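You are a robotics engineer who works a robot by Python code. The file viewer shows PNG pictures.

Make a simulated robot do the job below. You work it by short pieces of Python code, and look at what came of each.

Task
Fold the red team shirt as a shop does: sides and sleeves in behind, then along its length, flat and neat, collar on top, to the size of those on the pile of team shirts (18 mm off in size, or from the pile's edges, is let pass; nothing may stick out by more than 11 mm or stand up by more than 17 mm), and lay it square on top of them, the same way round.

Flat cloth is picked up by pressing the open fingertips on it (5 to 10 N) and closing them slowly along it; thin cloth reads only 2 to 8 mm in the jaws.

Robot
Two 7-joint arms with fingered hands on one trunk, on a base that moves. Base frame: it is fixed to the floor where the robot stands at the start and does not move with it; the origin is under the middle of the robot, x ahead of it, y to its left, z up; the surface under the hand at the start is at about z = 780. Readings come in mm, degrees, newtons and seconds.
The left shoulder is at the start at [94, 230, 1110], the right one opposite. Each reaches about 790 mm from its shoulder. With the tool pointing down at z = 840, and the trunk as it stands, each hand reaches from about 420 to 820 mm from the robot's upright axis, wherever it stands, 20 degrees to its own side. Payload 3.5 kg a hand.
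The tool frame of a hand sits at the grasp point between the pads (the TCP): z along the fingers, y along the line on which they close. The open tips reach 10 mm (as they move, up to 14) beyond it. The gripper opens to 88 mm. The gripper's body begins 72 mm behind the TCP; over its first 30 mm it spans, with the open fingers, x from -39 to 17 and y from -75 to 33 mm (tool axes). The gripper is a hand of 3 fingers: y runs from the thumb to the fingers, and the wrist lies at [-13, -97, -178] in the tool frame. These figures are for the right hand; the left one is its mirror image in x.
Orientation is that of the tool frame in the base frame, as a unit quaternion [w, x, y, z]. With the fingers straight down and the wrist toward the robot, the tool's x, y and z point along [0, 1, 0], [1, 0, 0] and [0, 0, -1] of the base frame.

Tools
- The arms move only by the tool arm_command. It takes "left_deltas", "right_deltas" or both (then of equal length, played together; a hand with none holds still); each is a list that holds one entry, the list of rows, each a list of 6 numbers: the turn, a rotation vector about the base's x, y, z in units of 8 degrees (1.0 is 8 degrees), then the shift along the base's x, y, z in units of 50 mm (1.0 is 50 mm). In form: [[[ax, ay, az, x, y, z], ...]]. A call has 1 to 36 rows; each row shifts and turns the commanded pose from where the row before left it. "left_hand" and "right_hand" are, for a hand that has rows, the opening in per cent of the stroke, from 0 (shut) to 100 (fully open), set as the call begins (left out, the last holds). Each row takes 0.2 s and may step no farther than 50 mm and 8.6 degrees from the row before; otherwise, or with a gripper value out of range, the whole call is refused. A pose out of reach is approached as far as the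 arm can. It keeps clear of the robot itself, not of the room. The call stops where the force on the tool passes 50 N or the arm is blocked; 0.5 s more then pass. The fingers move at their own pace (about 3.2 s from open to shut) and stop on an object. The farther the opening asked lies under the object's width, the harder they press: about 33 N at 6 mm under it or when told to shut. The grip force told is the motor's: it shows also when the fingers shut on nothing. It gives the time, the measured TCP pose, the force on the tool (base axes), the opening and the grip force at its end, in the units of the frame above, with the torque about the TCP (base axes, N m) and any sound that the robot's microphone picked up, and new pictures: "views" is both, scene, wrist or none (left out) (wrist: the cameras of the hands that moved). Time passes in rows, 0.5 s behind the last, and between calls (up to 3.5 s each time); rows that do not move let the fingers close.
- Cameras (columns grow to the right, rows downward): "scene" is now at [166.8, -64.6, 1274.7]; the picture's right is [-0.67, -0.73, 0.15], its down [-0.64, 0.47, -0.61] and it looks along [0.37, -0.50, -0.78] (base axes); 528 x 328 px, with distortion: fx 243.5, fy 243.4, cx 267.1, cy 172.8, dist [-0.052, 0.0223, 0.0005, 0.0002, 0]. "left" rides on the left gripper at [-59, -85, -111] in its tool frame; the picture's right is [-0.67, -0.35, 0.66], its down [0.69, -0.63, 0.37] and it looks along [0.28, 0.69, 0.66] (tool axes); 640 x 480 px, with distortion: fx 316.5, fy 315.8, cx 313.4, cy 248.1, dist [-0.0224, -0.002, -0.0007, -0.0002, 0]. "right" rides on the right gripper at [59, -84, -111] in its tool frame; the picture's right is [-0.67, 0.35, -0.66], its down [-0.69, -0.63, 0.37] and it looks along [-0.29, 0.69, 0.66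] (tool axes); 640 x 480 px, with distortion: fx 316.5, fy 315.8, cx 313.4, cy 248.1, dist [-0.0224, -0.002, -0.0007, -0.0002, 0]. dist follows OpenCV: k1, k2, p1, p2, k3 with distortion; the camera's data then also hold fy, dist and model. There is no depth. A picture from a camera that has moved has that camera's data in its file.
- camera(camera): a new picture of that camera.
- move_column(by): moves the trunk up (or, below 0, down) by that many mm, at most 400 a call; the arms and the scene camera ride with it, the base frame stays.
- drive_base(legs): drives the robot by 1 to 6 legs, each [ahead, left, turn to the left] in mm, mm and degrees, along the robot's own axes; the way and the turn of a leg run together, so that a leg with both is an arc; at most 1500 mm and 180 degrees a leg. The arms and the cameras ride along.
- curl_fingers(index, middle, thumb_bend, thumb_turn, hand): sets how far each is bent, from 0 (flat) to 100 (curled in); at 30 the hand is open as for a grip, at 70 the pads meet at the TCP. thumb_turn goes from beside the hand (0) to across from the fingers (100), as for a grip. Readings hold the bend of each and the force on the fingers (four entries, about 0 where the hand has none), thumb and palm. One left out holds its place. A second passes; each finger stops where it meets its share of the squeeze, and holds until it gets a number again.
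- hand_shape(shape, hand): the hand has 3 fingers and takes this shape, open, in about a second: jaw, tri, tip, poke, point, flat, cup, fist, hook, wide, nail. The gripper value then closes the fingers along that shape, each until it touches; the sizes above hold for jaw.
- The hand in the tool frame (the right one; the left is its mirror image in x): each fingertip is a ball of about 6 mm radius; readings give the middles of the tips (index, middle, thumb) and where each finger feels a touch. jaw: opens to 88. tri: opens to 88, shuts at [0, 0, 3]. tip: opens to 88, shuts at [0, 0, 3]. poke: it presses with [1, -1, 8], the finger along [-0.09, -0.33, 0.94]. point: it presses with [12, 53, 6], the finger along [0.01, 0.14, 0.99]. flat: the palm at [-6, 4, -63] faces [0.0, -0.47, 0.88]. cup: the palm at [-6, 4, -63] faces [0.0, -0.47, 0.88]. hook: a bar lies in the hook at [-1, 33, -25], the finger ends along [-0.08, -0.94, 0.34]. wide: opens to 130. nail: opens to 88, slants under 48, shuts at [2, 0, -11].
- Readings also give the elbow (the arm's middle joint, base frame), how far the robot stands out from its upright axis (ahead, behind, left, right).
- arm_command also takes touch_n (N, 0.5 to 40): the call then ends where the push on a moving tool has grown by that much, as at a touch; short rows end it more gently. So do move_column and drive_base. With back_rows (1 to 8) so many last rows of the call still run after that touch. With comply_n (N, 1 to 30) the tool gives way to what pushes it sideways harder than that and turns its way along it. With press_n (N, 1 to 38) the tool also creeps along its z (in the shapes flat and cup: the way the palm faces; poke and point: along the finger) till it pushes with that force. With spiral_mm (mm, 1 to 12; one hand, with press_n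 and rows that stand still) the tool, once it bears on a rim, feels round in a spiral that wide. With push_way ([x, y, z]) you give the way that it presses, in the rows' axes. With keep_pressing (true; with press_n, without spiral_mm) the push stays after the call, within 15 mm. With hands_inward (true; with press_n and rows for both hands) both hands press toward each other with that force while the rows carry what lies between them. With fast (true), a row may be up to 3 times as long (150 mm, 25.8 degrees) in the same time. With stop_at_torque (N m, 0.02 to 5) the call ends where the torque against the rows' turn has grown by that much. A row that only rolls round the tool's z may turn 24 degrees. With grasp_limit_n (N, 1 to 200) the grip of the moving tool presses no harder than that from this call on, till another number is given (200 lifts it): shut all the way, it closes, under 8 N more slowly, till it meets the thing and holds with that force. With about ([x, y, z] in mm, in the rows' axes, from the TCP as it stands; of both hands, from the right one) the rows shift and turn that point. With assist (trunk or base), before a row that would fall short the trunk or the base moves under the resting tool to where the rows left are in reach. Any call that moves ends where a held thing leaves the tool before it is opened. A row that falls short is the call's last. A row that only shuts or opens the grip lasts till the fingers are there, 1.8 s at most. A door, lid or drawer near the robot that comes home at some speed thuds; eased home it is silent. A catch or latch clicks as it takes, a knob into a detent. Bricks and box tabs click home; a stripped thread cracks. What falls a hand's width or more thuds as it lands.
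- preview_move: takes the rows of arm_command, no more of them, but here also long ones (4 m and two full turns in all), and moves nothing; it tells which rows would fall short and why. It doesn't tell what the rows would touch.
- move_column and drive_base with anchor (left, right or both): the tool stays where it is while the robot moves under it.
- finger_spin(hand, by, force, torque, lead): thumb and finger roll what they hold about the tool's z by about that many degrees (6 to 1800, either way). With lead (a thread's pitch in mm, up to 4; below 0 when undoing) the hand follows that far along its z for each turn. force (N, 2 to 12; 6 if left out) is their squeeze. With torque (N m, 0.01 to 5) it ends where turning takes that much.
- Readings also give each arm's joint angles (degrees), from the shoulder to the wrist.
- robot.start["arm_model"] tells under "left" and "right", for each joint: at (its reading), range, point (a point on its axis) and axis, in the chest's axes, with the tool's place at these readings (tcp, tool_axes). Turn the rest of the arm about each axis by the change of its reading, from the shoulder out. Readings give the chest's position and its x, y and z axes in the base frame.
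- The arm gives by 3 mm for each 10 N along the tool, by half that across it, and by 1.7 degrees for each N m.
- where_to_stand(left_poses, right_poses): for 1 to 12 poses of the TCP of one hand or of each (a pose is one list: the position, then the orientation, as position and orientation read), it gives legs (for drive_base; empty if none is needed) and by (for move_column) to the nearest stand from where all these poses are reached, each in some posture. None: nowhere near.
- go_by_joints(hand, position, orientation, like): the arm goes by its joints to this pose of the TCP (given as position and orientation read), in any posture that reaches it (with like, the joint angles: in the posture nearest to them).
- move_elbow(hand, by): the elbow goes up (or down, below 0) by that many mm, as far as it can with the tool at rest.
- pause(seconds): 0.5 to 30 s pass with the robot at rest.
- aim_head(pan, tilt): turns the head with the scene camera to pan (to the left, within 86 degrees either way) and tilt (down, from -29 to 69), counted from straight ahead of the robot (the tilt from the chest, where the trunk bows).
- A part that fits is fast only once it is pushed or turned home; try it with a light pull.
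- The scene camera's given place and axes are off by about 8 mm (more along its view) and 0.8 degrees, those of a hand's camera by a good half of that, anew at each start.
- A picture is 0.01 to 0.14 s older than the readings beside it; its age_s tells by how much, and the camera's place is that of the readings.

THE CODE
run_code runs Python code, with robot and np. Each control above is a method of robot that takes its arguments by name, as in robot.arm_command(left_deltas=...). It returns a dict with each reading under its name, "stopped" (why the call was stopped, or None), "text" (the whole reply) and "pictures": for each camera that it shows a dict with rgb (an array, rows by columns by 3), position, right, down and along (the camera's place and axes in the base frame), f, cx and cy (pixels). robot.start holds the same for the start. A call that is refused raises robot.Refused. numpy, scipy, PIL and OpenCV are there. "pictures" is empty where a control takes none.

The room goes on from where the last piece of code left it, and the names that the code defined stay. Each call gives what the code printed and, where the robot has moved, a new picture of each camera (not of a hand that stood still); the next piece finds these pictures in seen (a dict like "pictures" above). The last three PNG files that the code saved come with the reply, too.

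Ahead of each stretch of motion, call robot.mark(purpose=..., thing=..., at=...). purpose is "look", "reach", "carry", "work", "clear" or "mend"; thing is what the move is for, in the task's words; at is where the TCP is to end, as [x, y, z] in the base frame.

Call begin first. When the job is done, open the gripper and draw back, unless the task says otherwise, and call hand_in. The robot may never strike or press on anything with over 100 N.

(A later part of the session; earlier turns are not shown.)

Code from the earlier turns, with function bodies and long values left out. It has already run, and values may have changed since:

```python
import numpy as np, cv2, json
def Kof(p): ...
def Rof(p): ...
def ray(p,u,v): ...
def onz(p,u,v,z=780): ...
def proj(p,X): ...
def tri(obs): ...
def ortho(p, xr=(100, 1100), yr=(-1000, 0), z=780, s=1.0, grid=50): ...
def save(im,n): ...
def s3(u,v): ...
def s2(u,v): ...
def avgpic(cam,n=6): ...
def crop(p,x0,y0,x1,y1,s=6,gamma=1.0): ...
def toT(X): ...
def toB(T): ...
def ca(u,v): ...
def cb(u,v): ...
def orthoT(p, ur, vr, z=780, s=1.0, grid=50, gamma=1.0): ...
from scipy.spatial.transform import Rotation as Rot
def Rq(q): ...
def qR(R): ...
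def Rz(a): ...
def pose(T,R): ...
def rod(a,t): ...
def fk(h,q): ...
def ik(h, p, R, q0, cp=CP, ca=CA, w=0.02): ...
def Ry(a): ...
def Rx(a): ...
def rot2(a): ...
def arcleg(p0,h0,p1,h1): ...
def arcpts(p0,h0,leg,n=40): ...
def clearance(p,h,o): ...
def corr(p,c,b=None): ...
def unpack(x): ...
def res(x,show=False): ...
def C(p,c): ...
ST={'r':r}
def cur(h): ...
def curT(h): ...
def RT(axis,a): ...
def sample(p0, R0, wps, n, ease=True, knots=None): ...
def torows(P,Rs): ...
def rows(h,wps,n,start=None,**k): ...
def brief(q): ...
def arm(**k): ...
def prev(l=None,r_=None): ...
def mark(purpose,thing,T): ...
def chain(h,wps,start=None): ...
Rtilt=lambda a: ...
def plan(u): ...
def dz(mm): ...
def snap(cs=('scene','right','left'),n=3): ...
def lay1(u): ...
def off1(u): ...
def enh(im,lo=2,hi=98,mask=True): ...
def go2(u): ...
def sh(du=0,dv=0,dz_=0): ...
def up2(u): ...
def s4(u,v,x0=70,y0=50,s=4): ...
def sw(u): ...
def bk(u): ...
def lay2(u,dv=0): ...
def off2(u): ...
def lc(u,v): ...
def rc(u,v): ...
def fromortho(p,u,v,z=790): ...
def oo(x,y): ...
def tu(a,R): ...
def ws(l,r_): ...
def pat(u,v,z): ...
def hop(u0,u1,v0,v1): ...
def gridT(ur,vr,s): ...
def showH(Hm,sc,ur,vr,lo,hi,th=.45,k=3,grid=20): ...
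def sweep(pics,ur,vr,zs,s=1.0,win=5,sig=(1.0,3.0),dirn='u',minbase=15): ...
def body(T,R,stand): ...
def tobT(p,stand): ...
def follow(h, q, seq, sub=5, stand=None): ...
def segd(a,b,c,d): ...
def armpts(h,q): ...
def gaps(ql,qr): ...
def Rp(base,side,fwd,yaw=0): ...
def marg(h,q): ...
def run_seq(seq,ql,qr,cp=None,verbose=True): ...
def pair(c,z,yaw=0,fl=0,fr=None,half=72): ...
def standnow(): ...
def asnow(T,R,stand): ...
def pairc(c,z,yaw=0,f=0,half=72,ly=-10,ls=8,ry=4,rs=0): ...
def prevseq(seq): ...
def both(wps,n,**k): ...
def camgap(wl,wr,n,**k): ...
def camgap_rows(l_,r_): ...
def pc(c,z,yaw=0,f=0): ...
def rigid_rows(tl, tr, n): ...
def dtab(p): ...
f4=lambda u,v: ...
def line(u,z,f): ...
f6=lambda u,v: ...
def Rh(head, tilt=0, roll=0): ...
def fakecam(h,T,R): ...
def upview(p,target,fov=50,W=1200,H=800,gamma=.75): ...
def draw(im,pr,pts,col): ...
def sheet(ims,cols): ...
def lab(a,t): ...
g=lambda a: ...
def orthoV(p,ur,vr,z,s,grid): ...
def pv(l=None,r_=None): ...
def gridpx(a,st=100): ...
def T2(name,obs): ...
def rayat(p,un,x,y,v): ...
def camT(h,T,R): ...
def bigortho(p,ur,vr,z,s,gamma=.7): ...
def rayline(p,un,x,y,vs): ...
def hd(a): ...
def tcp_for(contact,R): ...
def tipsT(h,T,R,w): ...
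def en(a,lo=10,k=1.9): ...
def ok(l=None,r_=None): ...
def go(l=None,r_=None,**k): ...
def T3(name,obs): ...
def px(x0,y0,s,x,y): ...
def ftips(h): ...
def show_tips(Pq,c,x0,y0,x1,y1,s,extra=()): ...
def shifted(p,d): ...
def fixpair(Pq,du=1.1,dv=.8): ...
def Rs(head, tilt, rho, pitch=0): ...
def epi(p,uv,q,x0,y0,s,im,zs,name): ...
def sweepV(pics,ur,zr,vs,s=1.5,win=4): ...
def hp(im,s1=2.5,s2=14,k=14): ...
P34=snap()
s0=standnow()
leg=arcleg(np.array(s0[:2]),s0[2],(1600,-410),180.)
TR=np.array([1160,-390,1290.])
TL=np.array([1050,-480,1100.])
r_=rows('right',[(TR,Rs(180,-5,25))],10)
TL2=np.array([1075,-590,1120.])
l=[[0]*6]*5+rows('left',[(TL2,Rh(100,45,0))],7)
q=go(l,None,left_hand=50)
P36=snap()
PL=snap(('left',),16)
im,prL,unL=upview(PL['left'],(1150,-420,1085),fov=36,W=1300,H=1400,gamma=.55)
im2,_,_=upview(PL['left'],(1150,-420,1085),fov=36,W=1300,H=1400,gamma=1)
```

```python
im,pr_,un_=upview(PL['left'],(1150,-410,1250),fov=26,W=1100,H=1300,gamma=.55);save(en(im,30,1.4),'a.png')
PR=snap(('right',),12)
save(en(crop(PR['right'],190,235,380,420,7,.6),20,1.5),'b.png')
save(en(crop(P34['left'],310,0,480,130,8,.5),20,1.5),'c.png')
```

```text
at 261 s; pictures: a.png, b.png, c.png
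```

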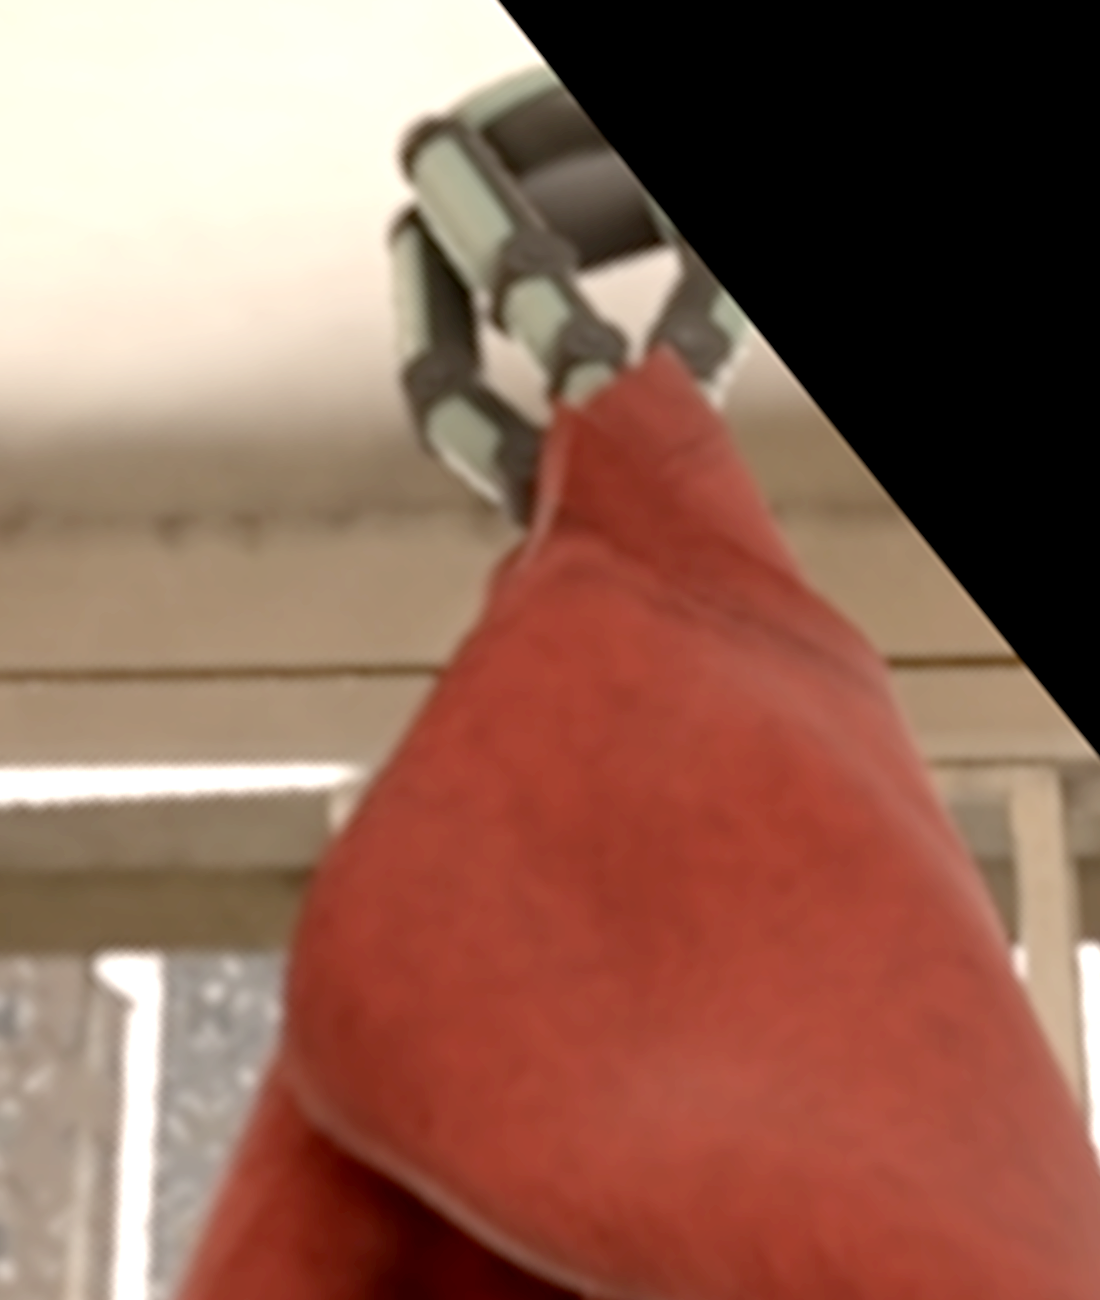

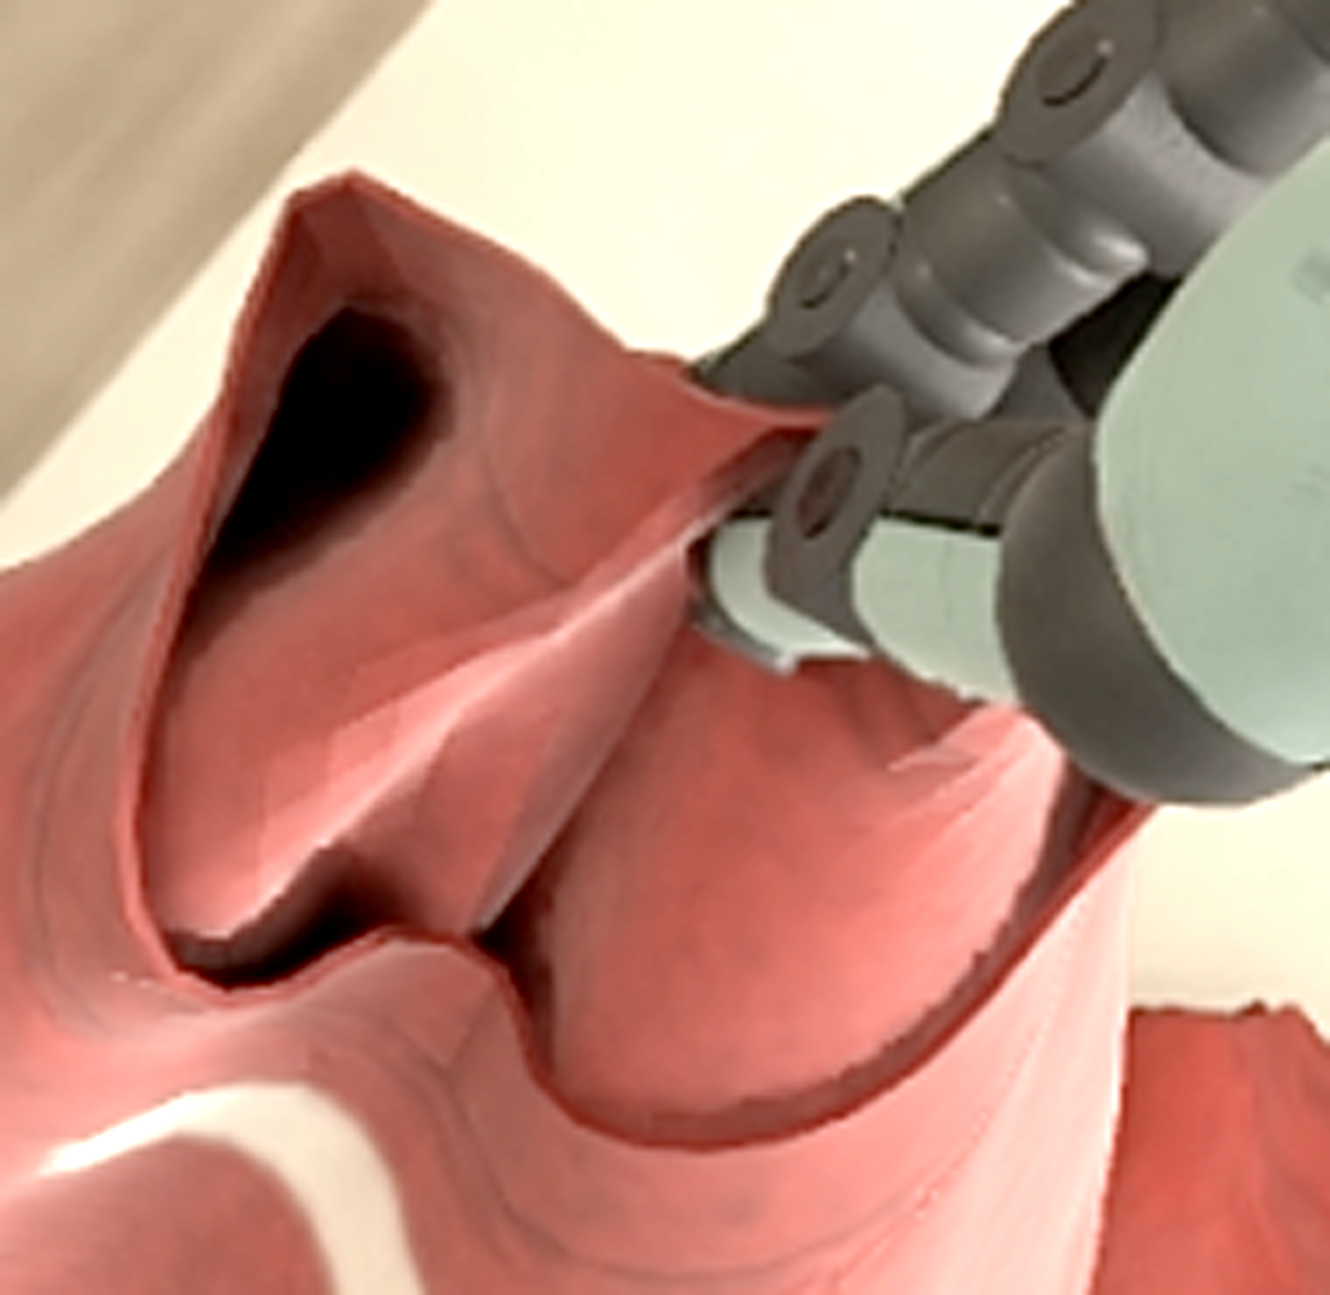

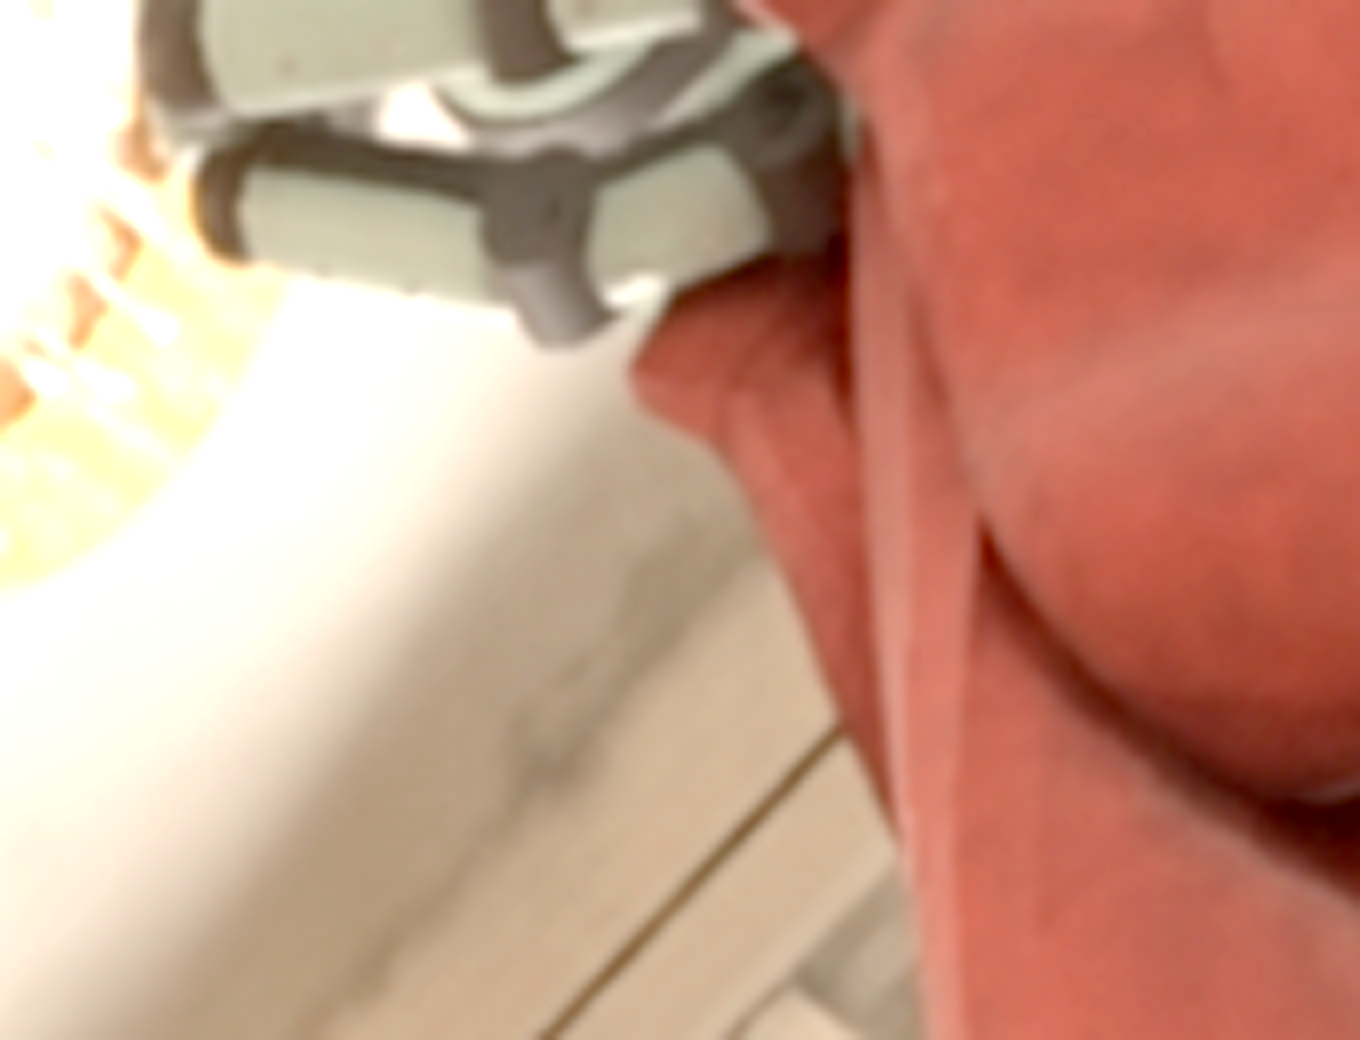

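```python
TR=np.array([1140,-395,1290.])
for R in (Rh(255,15,0),Rh(255,25,0),Rh(245,20,10)):
    r_=rows('right',[(TR,R)],14)
    pv(None,r_)
r_=rows('right',[(TR,Rh(255,20,0))],14)
mark('mend','hem of the red team shirt',TR)
q=go(None,r_)
P37=snap(n=8)
im,prL,unL=upview(P37['left'],(1140,-400,1130),fov=50,W=1300,H=1500,gamma=.55);save(en(im,20,1.4),'a.png')
im,prS,unS=upview(P37['scene'],(1150,-400,1100),fov=50,W=1100,H=1200,gamma=.65);save(im,'c.png')
```

```text
every row is in reach
    every row is in reach
    every row is in reach
t 264.1 stopped None {"right joints allow a turn about the tool's z of": [150.0, -70.0]}
left T [1074.6 -589.6 1119.7] zT [-0.13  0.7  -0.71] yT [-0.13  0.7   0.71] F_T [-0.6  1.9  0.4] w 43.7 g 0.1 ff [0.0, 0.0, 0.0, 0.0, 0.0, 0.0] q [  36.   26.    7.   75.  134. -103.  -35.]
right T [1139.7 -395.8 1289.6] zT [-0.09 -0.33 -0.94] yT [-0.24 -0.91  0.34] F_T [1.2 0.4 1.6] w 0.0 g 32.8 ff [0.0, 0.0, 0.1, 0.0, 0.1, 0.0] q [ 77.  51. -45. 102. 120. -66.   8.]
at 265 s; pictures: scene, right, a.png, c.png
```

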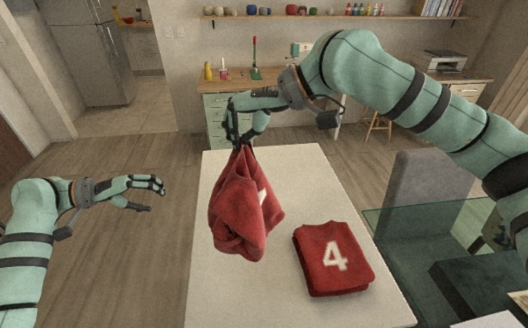

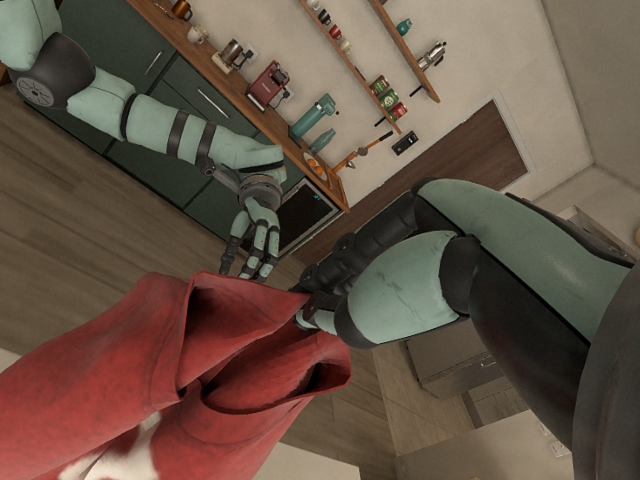

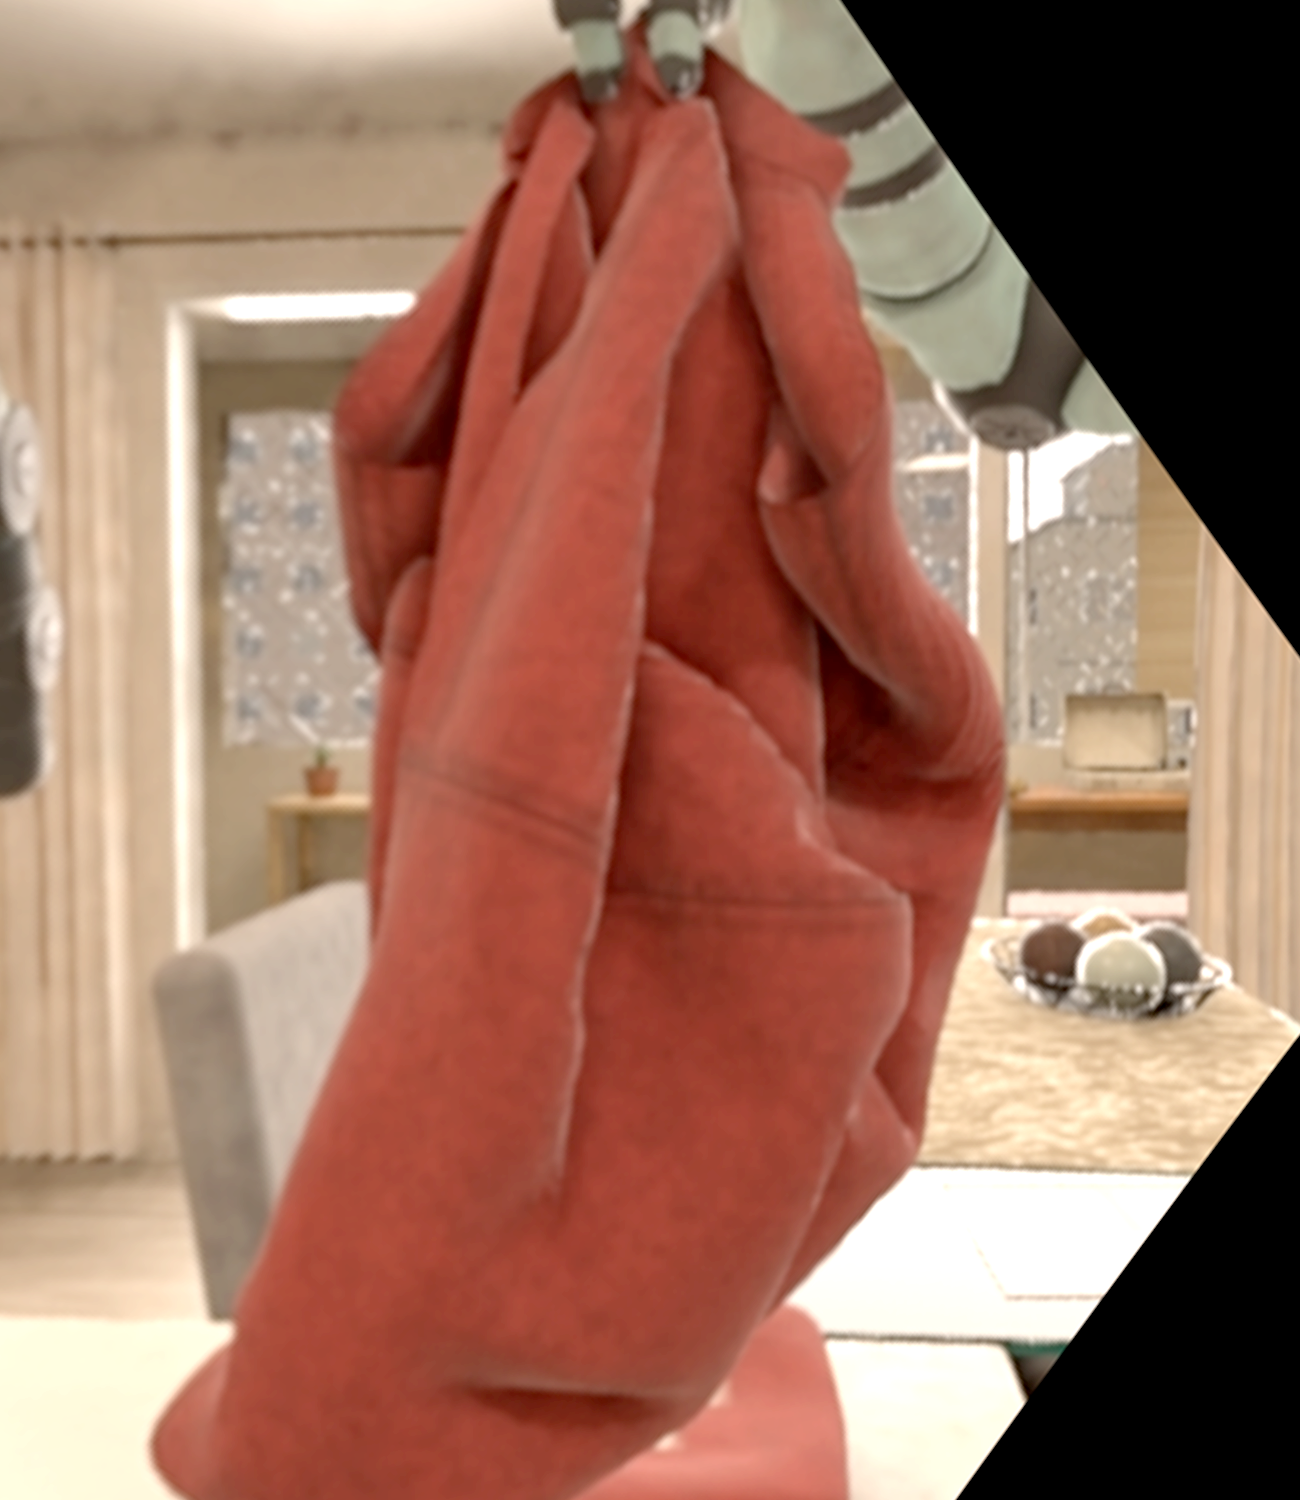

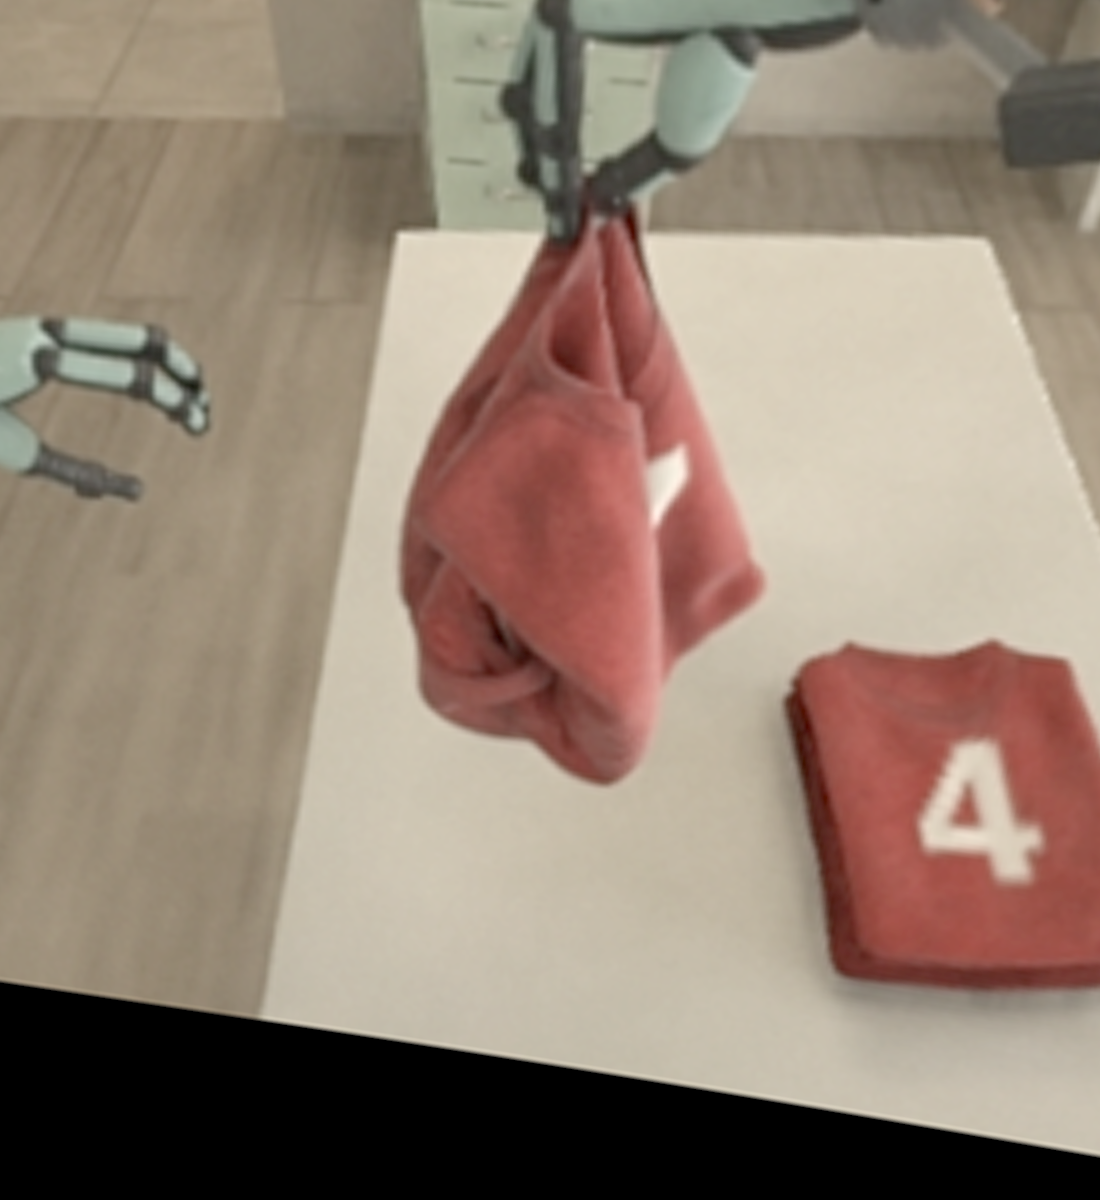

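```python
imL,prL,unL=upview(P37['left'],(1175,-420,1225),fov=30,W=1100,H=1100,gamma=.55);save(en(imL,20,1.4),'a.png')
imS,prS,unS=upview(P37['scene'],(1175,-420,1225),fov=28,W=1100,H=1100,gamma=.65);save(imS,'b.png')
imR,prR,unR=upview(P37['right'],(1175,-420,1225),fov=60,W=1100,H=1100,gamma=.65);save(imR,'c.png')
for c in P37: print(c,toT(P37[c]['position']).round())
```

```text
scene [1489. -394. 1509.]
right [1225. -295. 1362.]
left [1161. -724. 1141.]
at 265 s; pictures: a.png, b.png, c.png
```

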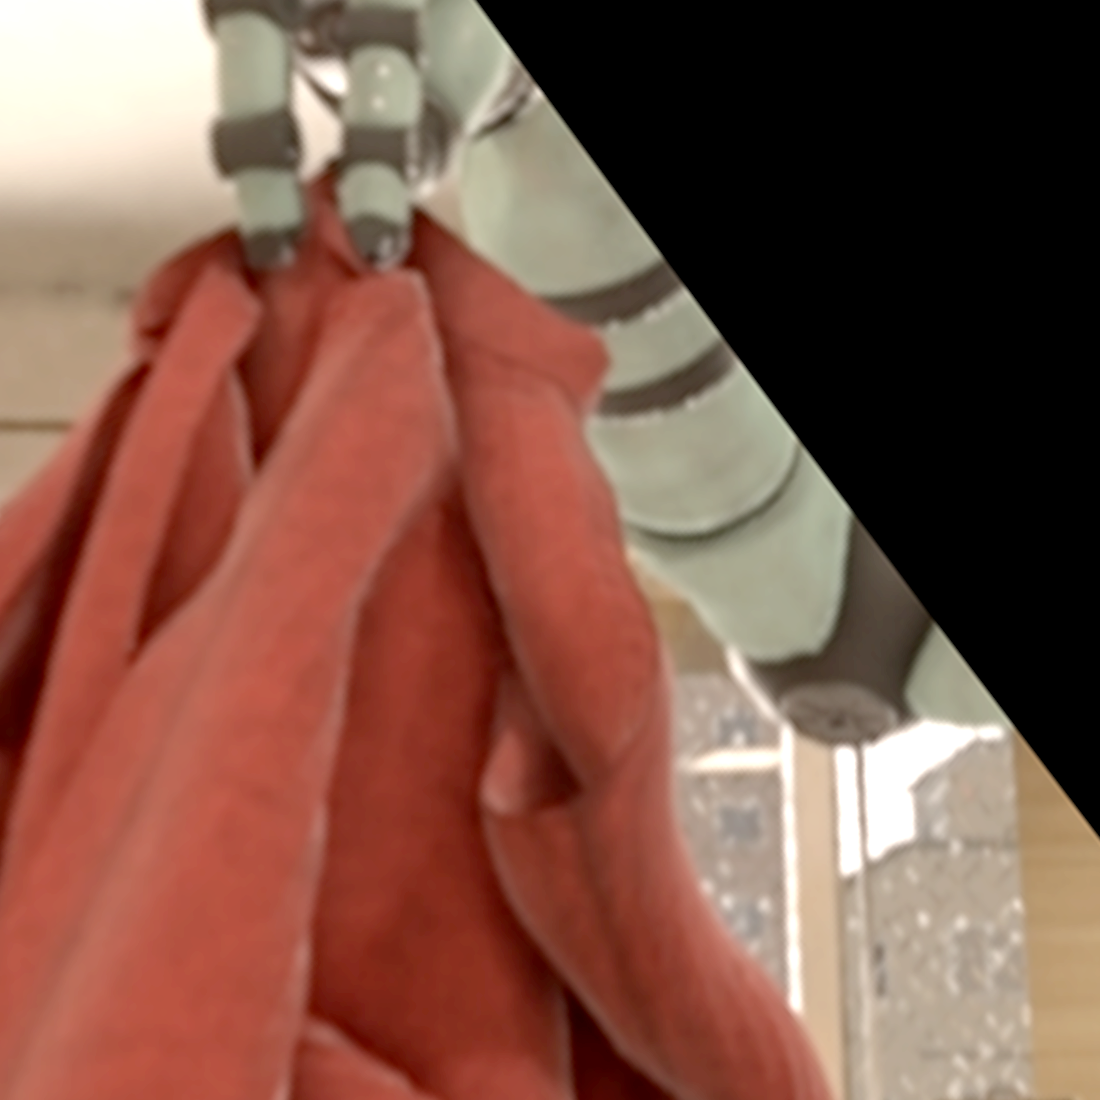

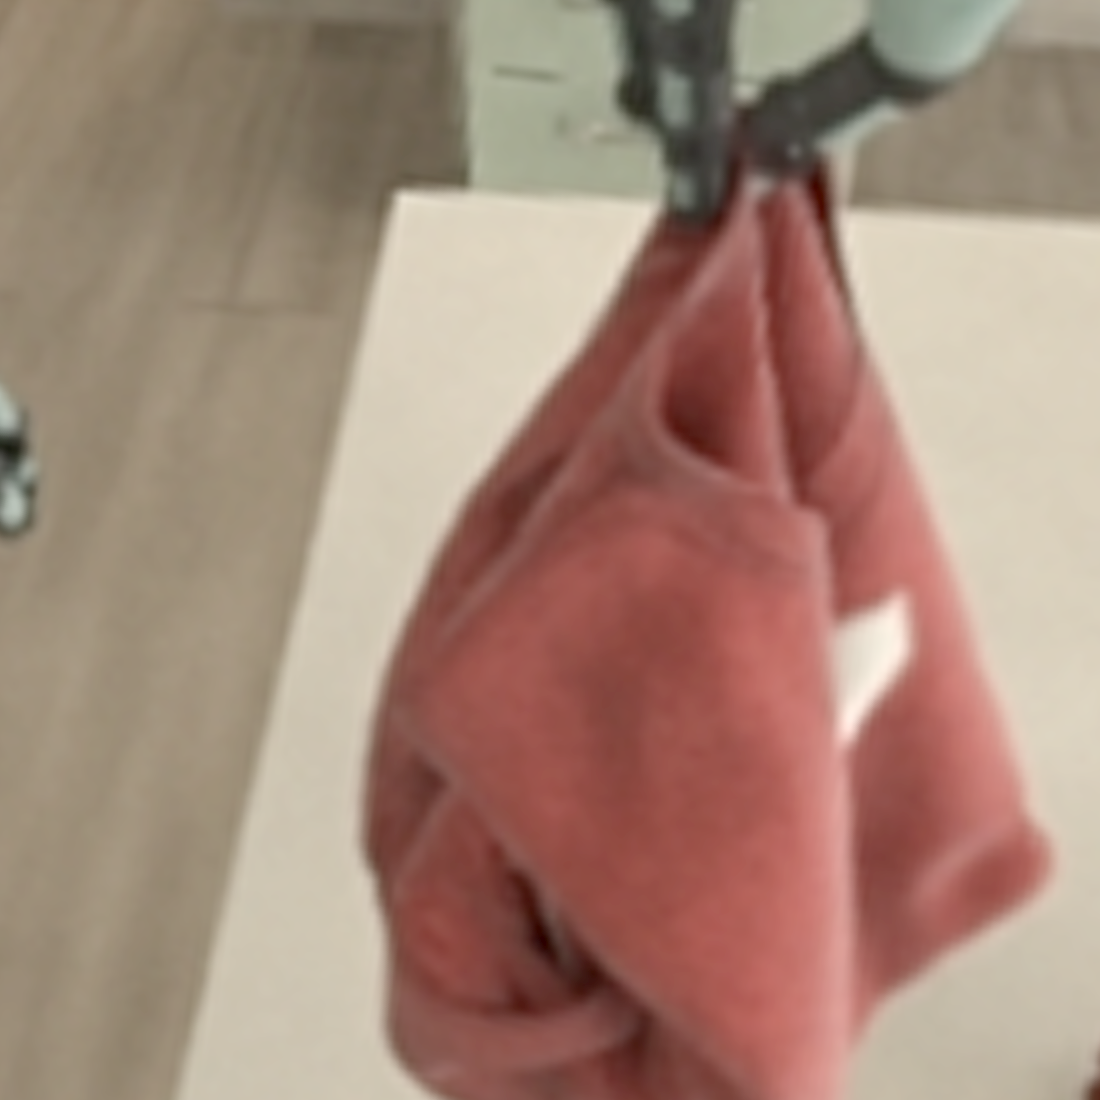

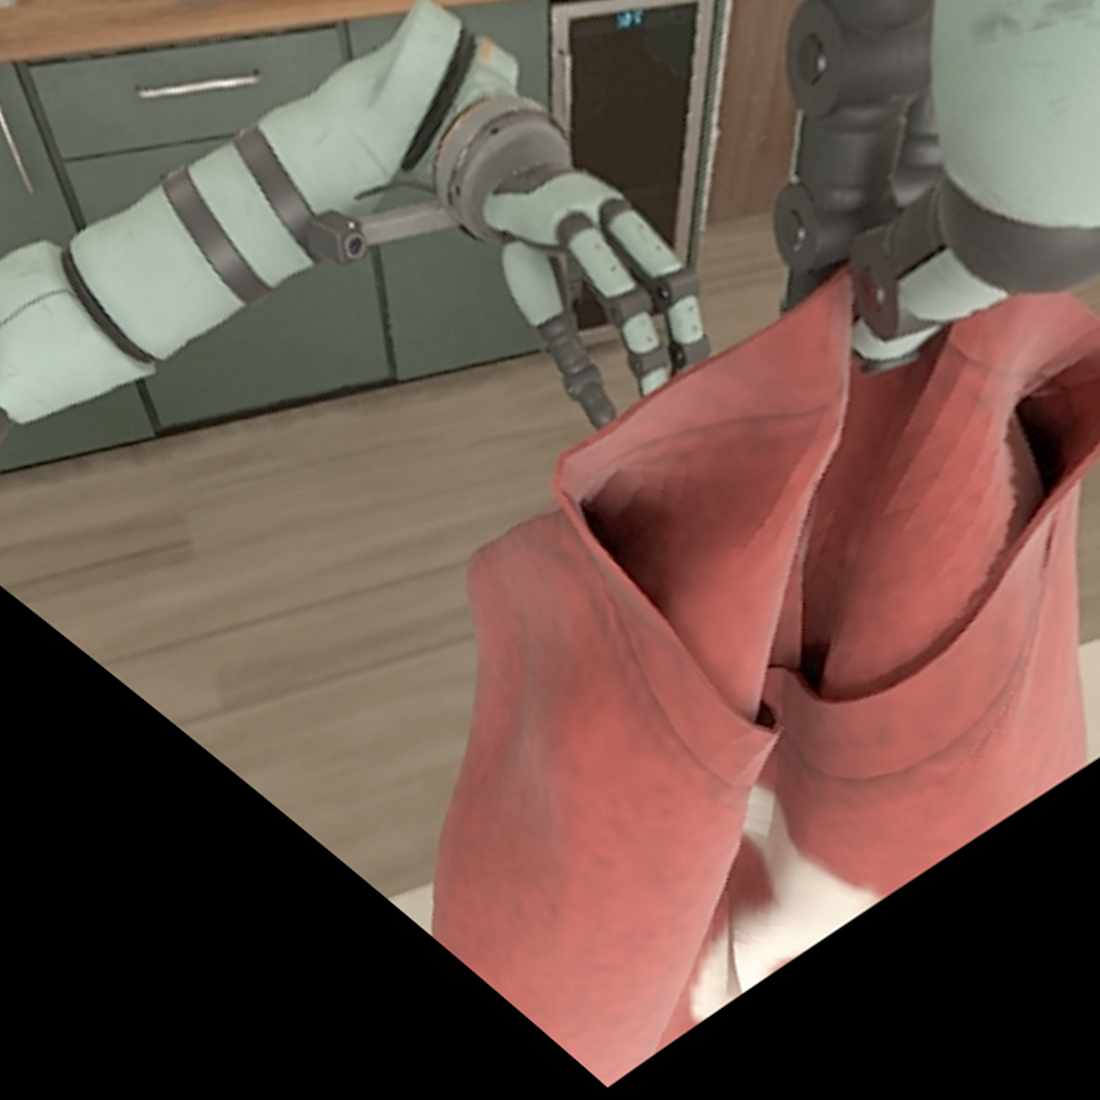

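```python
L,S_,R_=P37['left'],P37['scene'],P37['right']
tip=T2('tip LR',[(L,unL,607,355),(R_,unR,558,475)])
T2('tip LS',[(L,unL,607,355),(S_,unS,652,365)])
cor=T2('corner LS',[(L,unL,600,780),(S_,unS,400,712)])
T2('corner LR',[(L,unL,655,660),(R_,unR,472,555)])
T2('corner LR2',[(L,unL,620,760),(R_,unR,470,590)])
for x,y in [(585,410),(600,500),(630,590),(650,680),(610,770),(480,500),(530,660),(440,450),(350,620),(330,800),(490,790)]:
    print((x,y),[rayat(L,unL,x,y,v).tolist() for v in(-410,-430,-450)])
for x,y in [(652,365),(600,430),(520,540),(440,640),(400,712),(500,860),(600,1000)]:
    d=toT(ray(S_,*unS(x,y)));c=toT(S_['position']);print((x,y),[(c+d*(u-c[0])/d[0]).round().tolist() for u in(1175,1190)])
```

```text
tip LR [1184.9 -394.4 1267.6] [1.3, 1.3]
tip LS [1182.4 -400.3 1269.6] [5.6, 5.6]
corner LS [1180.7 -450.2 1184.2] [0.5, 0.5]
corner LR [1186.5 -445.4 1202.6] [2.0, 2.0]
corner LR2 [1183.9 -448.9 1187.4] [0.8, 0.8]
(585, 410) [[1181.1, -410.0, 1251.4], [1179.8, -430.0, 1244.4], [1178.6, -450.0, 1237.3]]
(600, 500) [[1183.5, -410.0, 1236.2], [1182.0, -430.0, 1230.1], [1180.6, -450.0, 1224.1]]
(630, 590) [[1188.1, -410.0, 1221.3], [1186.4, -430.0, 1216.2], [1184.7, -450.0, 1211.1]]
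(650, 680) [[1191.1, -410.0, 1206.8], [1189.2, -430.0, 1202.6], [1187.3, -450.0, 1198.4]]
(610, 770) [[1184.7, -410.0, 1192.6], [1183.2, -430.0, 1189.3], [1181.7, -450.0, 1186.0]]
(480, 500) [[1164.2, -410.0, 1235.9], [1164.0, -430.0, 1229.9], [1163.8, -450.0, 1223.8]]
(530, 660) [[1172.3, -410.0, 1209.8], [1171.6, -430.0, 1205.5], [1170.9, -450.0, 1201.1]]
(440, 450) [[1157.7, -410.0, 1244.2], [1157.9, -430.0, 1237.6], [1158.1, -450.0, 1231.1]]
(350, 620) [[1144.0, -410.0, 1216.0], [1145.1, -430.0, 1211.2], [1146.2, -450.0, 1206.4]]
(330, 800) [[1141.7, -410.0, 1187.6], [1142.9, -430.0, 1184.6], [1144.2, -450.0, 1181.7]]
(490, 790) [[1166.2, -410.0, 1189.3], [1165.9, -430.0, 1186.2], [1165.5, -450.0, 1183.2]]
(652, 365) [[1175.0, -402.0, 1271.0], [1190.0, -401.0, 1282.0]]
(600, 430) [[1175.0, -411.0, 1255.0], [1190.0, -410.0, 1267.0]]
(520, 540) [[1175.0, -426.0, 1227.0], [1190.0, -424.0, 1241.0]]
(440, 640) [[1175.0, -442.0, 1199.0], [1190.0, -440.0, 1214.0]]
(400, 712) [[1175.0, -451.0, 1177.0], [1190.0, -449.0, 1193.0]]
(500, 860) [[1175.0, -431.0, 1132.0], [1190.0, -429.0, 1150.0]]
(600, 1000) [[1175.0, -408.0, 1083.0], [1190.0, -408.0, 1104.0]]
at 265 s; pictures: none, as the robot has not moved
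```

```python
sh=np.array([-130,0,40.])
TR=curT('right')+sh
Rg=Rs(180,0,-56)
zt=toT(Rg[:,2]);print(zt,toT(Rg[:,1]))
con=np.array([1180,-419,1210.])+sh
TL=con-55*zt
l=rows('left',[((curT('left')+TL)/2+[-10,-40,0],Rot.from_matrix([cur('left')[1],Rg]).mean().as_matrix()),(TL,Rg)],16)
r_=rows('right',[(TR,cur('right')[1])],16)
pv(l,r_);print(camgap_rows(l,r_),TL,TR)
```

```text
[-1.48038941e-17  8.29037573e-01 -5.59192903e-01] [-1.0000000e+00  1.8589471e-16  2.6461377e-16]
    every row is in reach
[477. 468. 453. 436. 418. 400. 383. 366. 349. 329. 309. 288. 267. 247.
 234. 229.] [1050.         -464.59706649 1280.75560969] [1009.65482131 -395.84280751 1329.6       ]
at 265 s; pictures: scene
```

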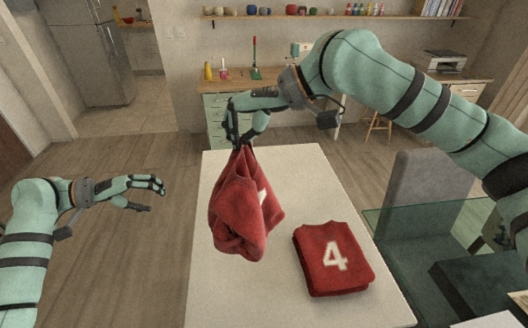

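```python
mark('reach','near shoulder of the red team shirt',con)
q=go(l,r_,left_hand=48)
P38=snap(n=6)
c0=np.array([1050,-425,1255.])
imL,prL,unL=upview(P38['left'],c0,fov=60,W=1100,H=1100,gamma=.6);save(imL,'a.png')
imS,prS,unS=upview(P38['scene'],c0,fov=24,W=1100,H=1100,gamma=.65);save(imS,'b.png')
imR,prR,unR=upview(P38['right'],c0,fov=60,W=1100,H=1100,gamma=.65);save(imR,'c.png')
```

```text
t 268.9 stopped None {"left joints allow a turn about the tool's z of": [130.0, -100.0], "right joints allow a turn about the tool's z of": [140.0, -20.0]}
left T [1050.3 -464.5 1280.7] zT [ 0.    0.83 -0.56] yT [-1.    0.01  0.  ] F_T [-0.   2.1  0.8] w 43.1 g 0.1 ff [0.0, 0.0, 0.0, 0.0, 0.1, 0.0] q [ 56.  36. -18. 101.  86. -80.  93.]
right T [1009.  -395.8 1330. ] zT [-0.09 -0.33 -0.94] yT [-0.24 -0.91  0.34] F_T [0.8 0.3 0.6] w 0.0 g 32.8 ff [0.1, 0.1, 0.0, 0.0, 0.0, 0.1] q [ 90.  34. -43.  55. 132. -83. -13.]
at 270 s; pictures: scene, right, left, a.png, b.png, c.png
```

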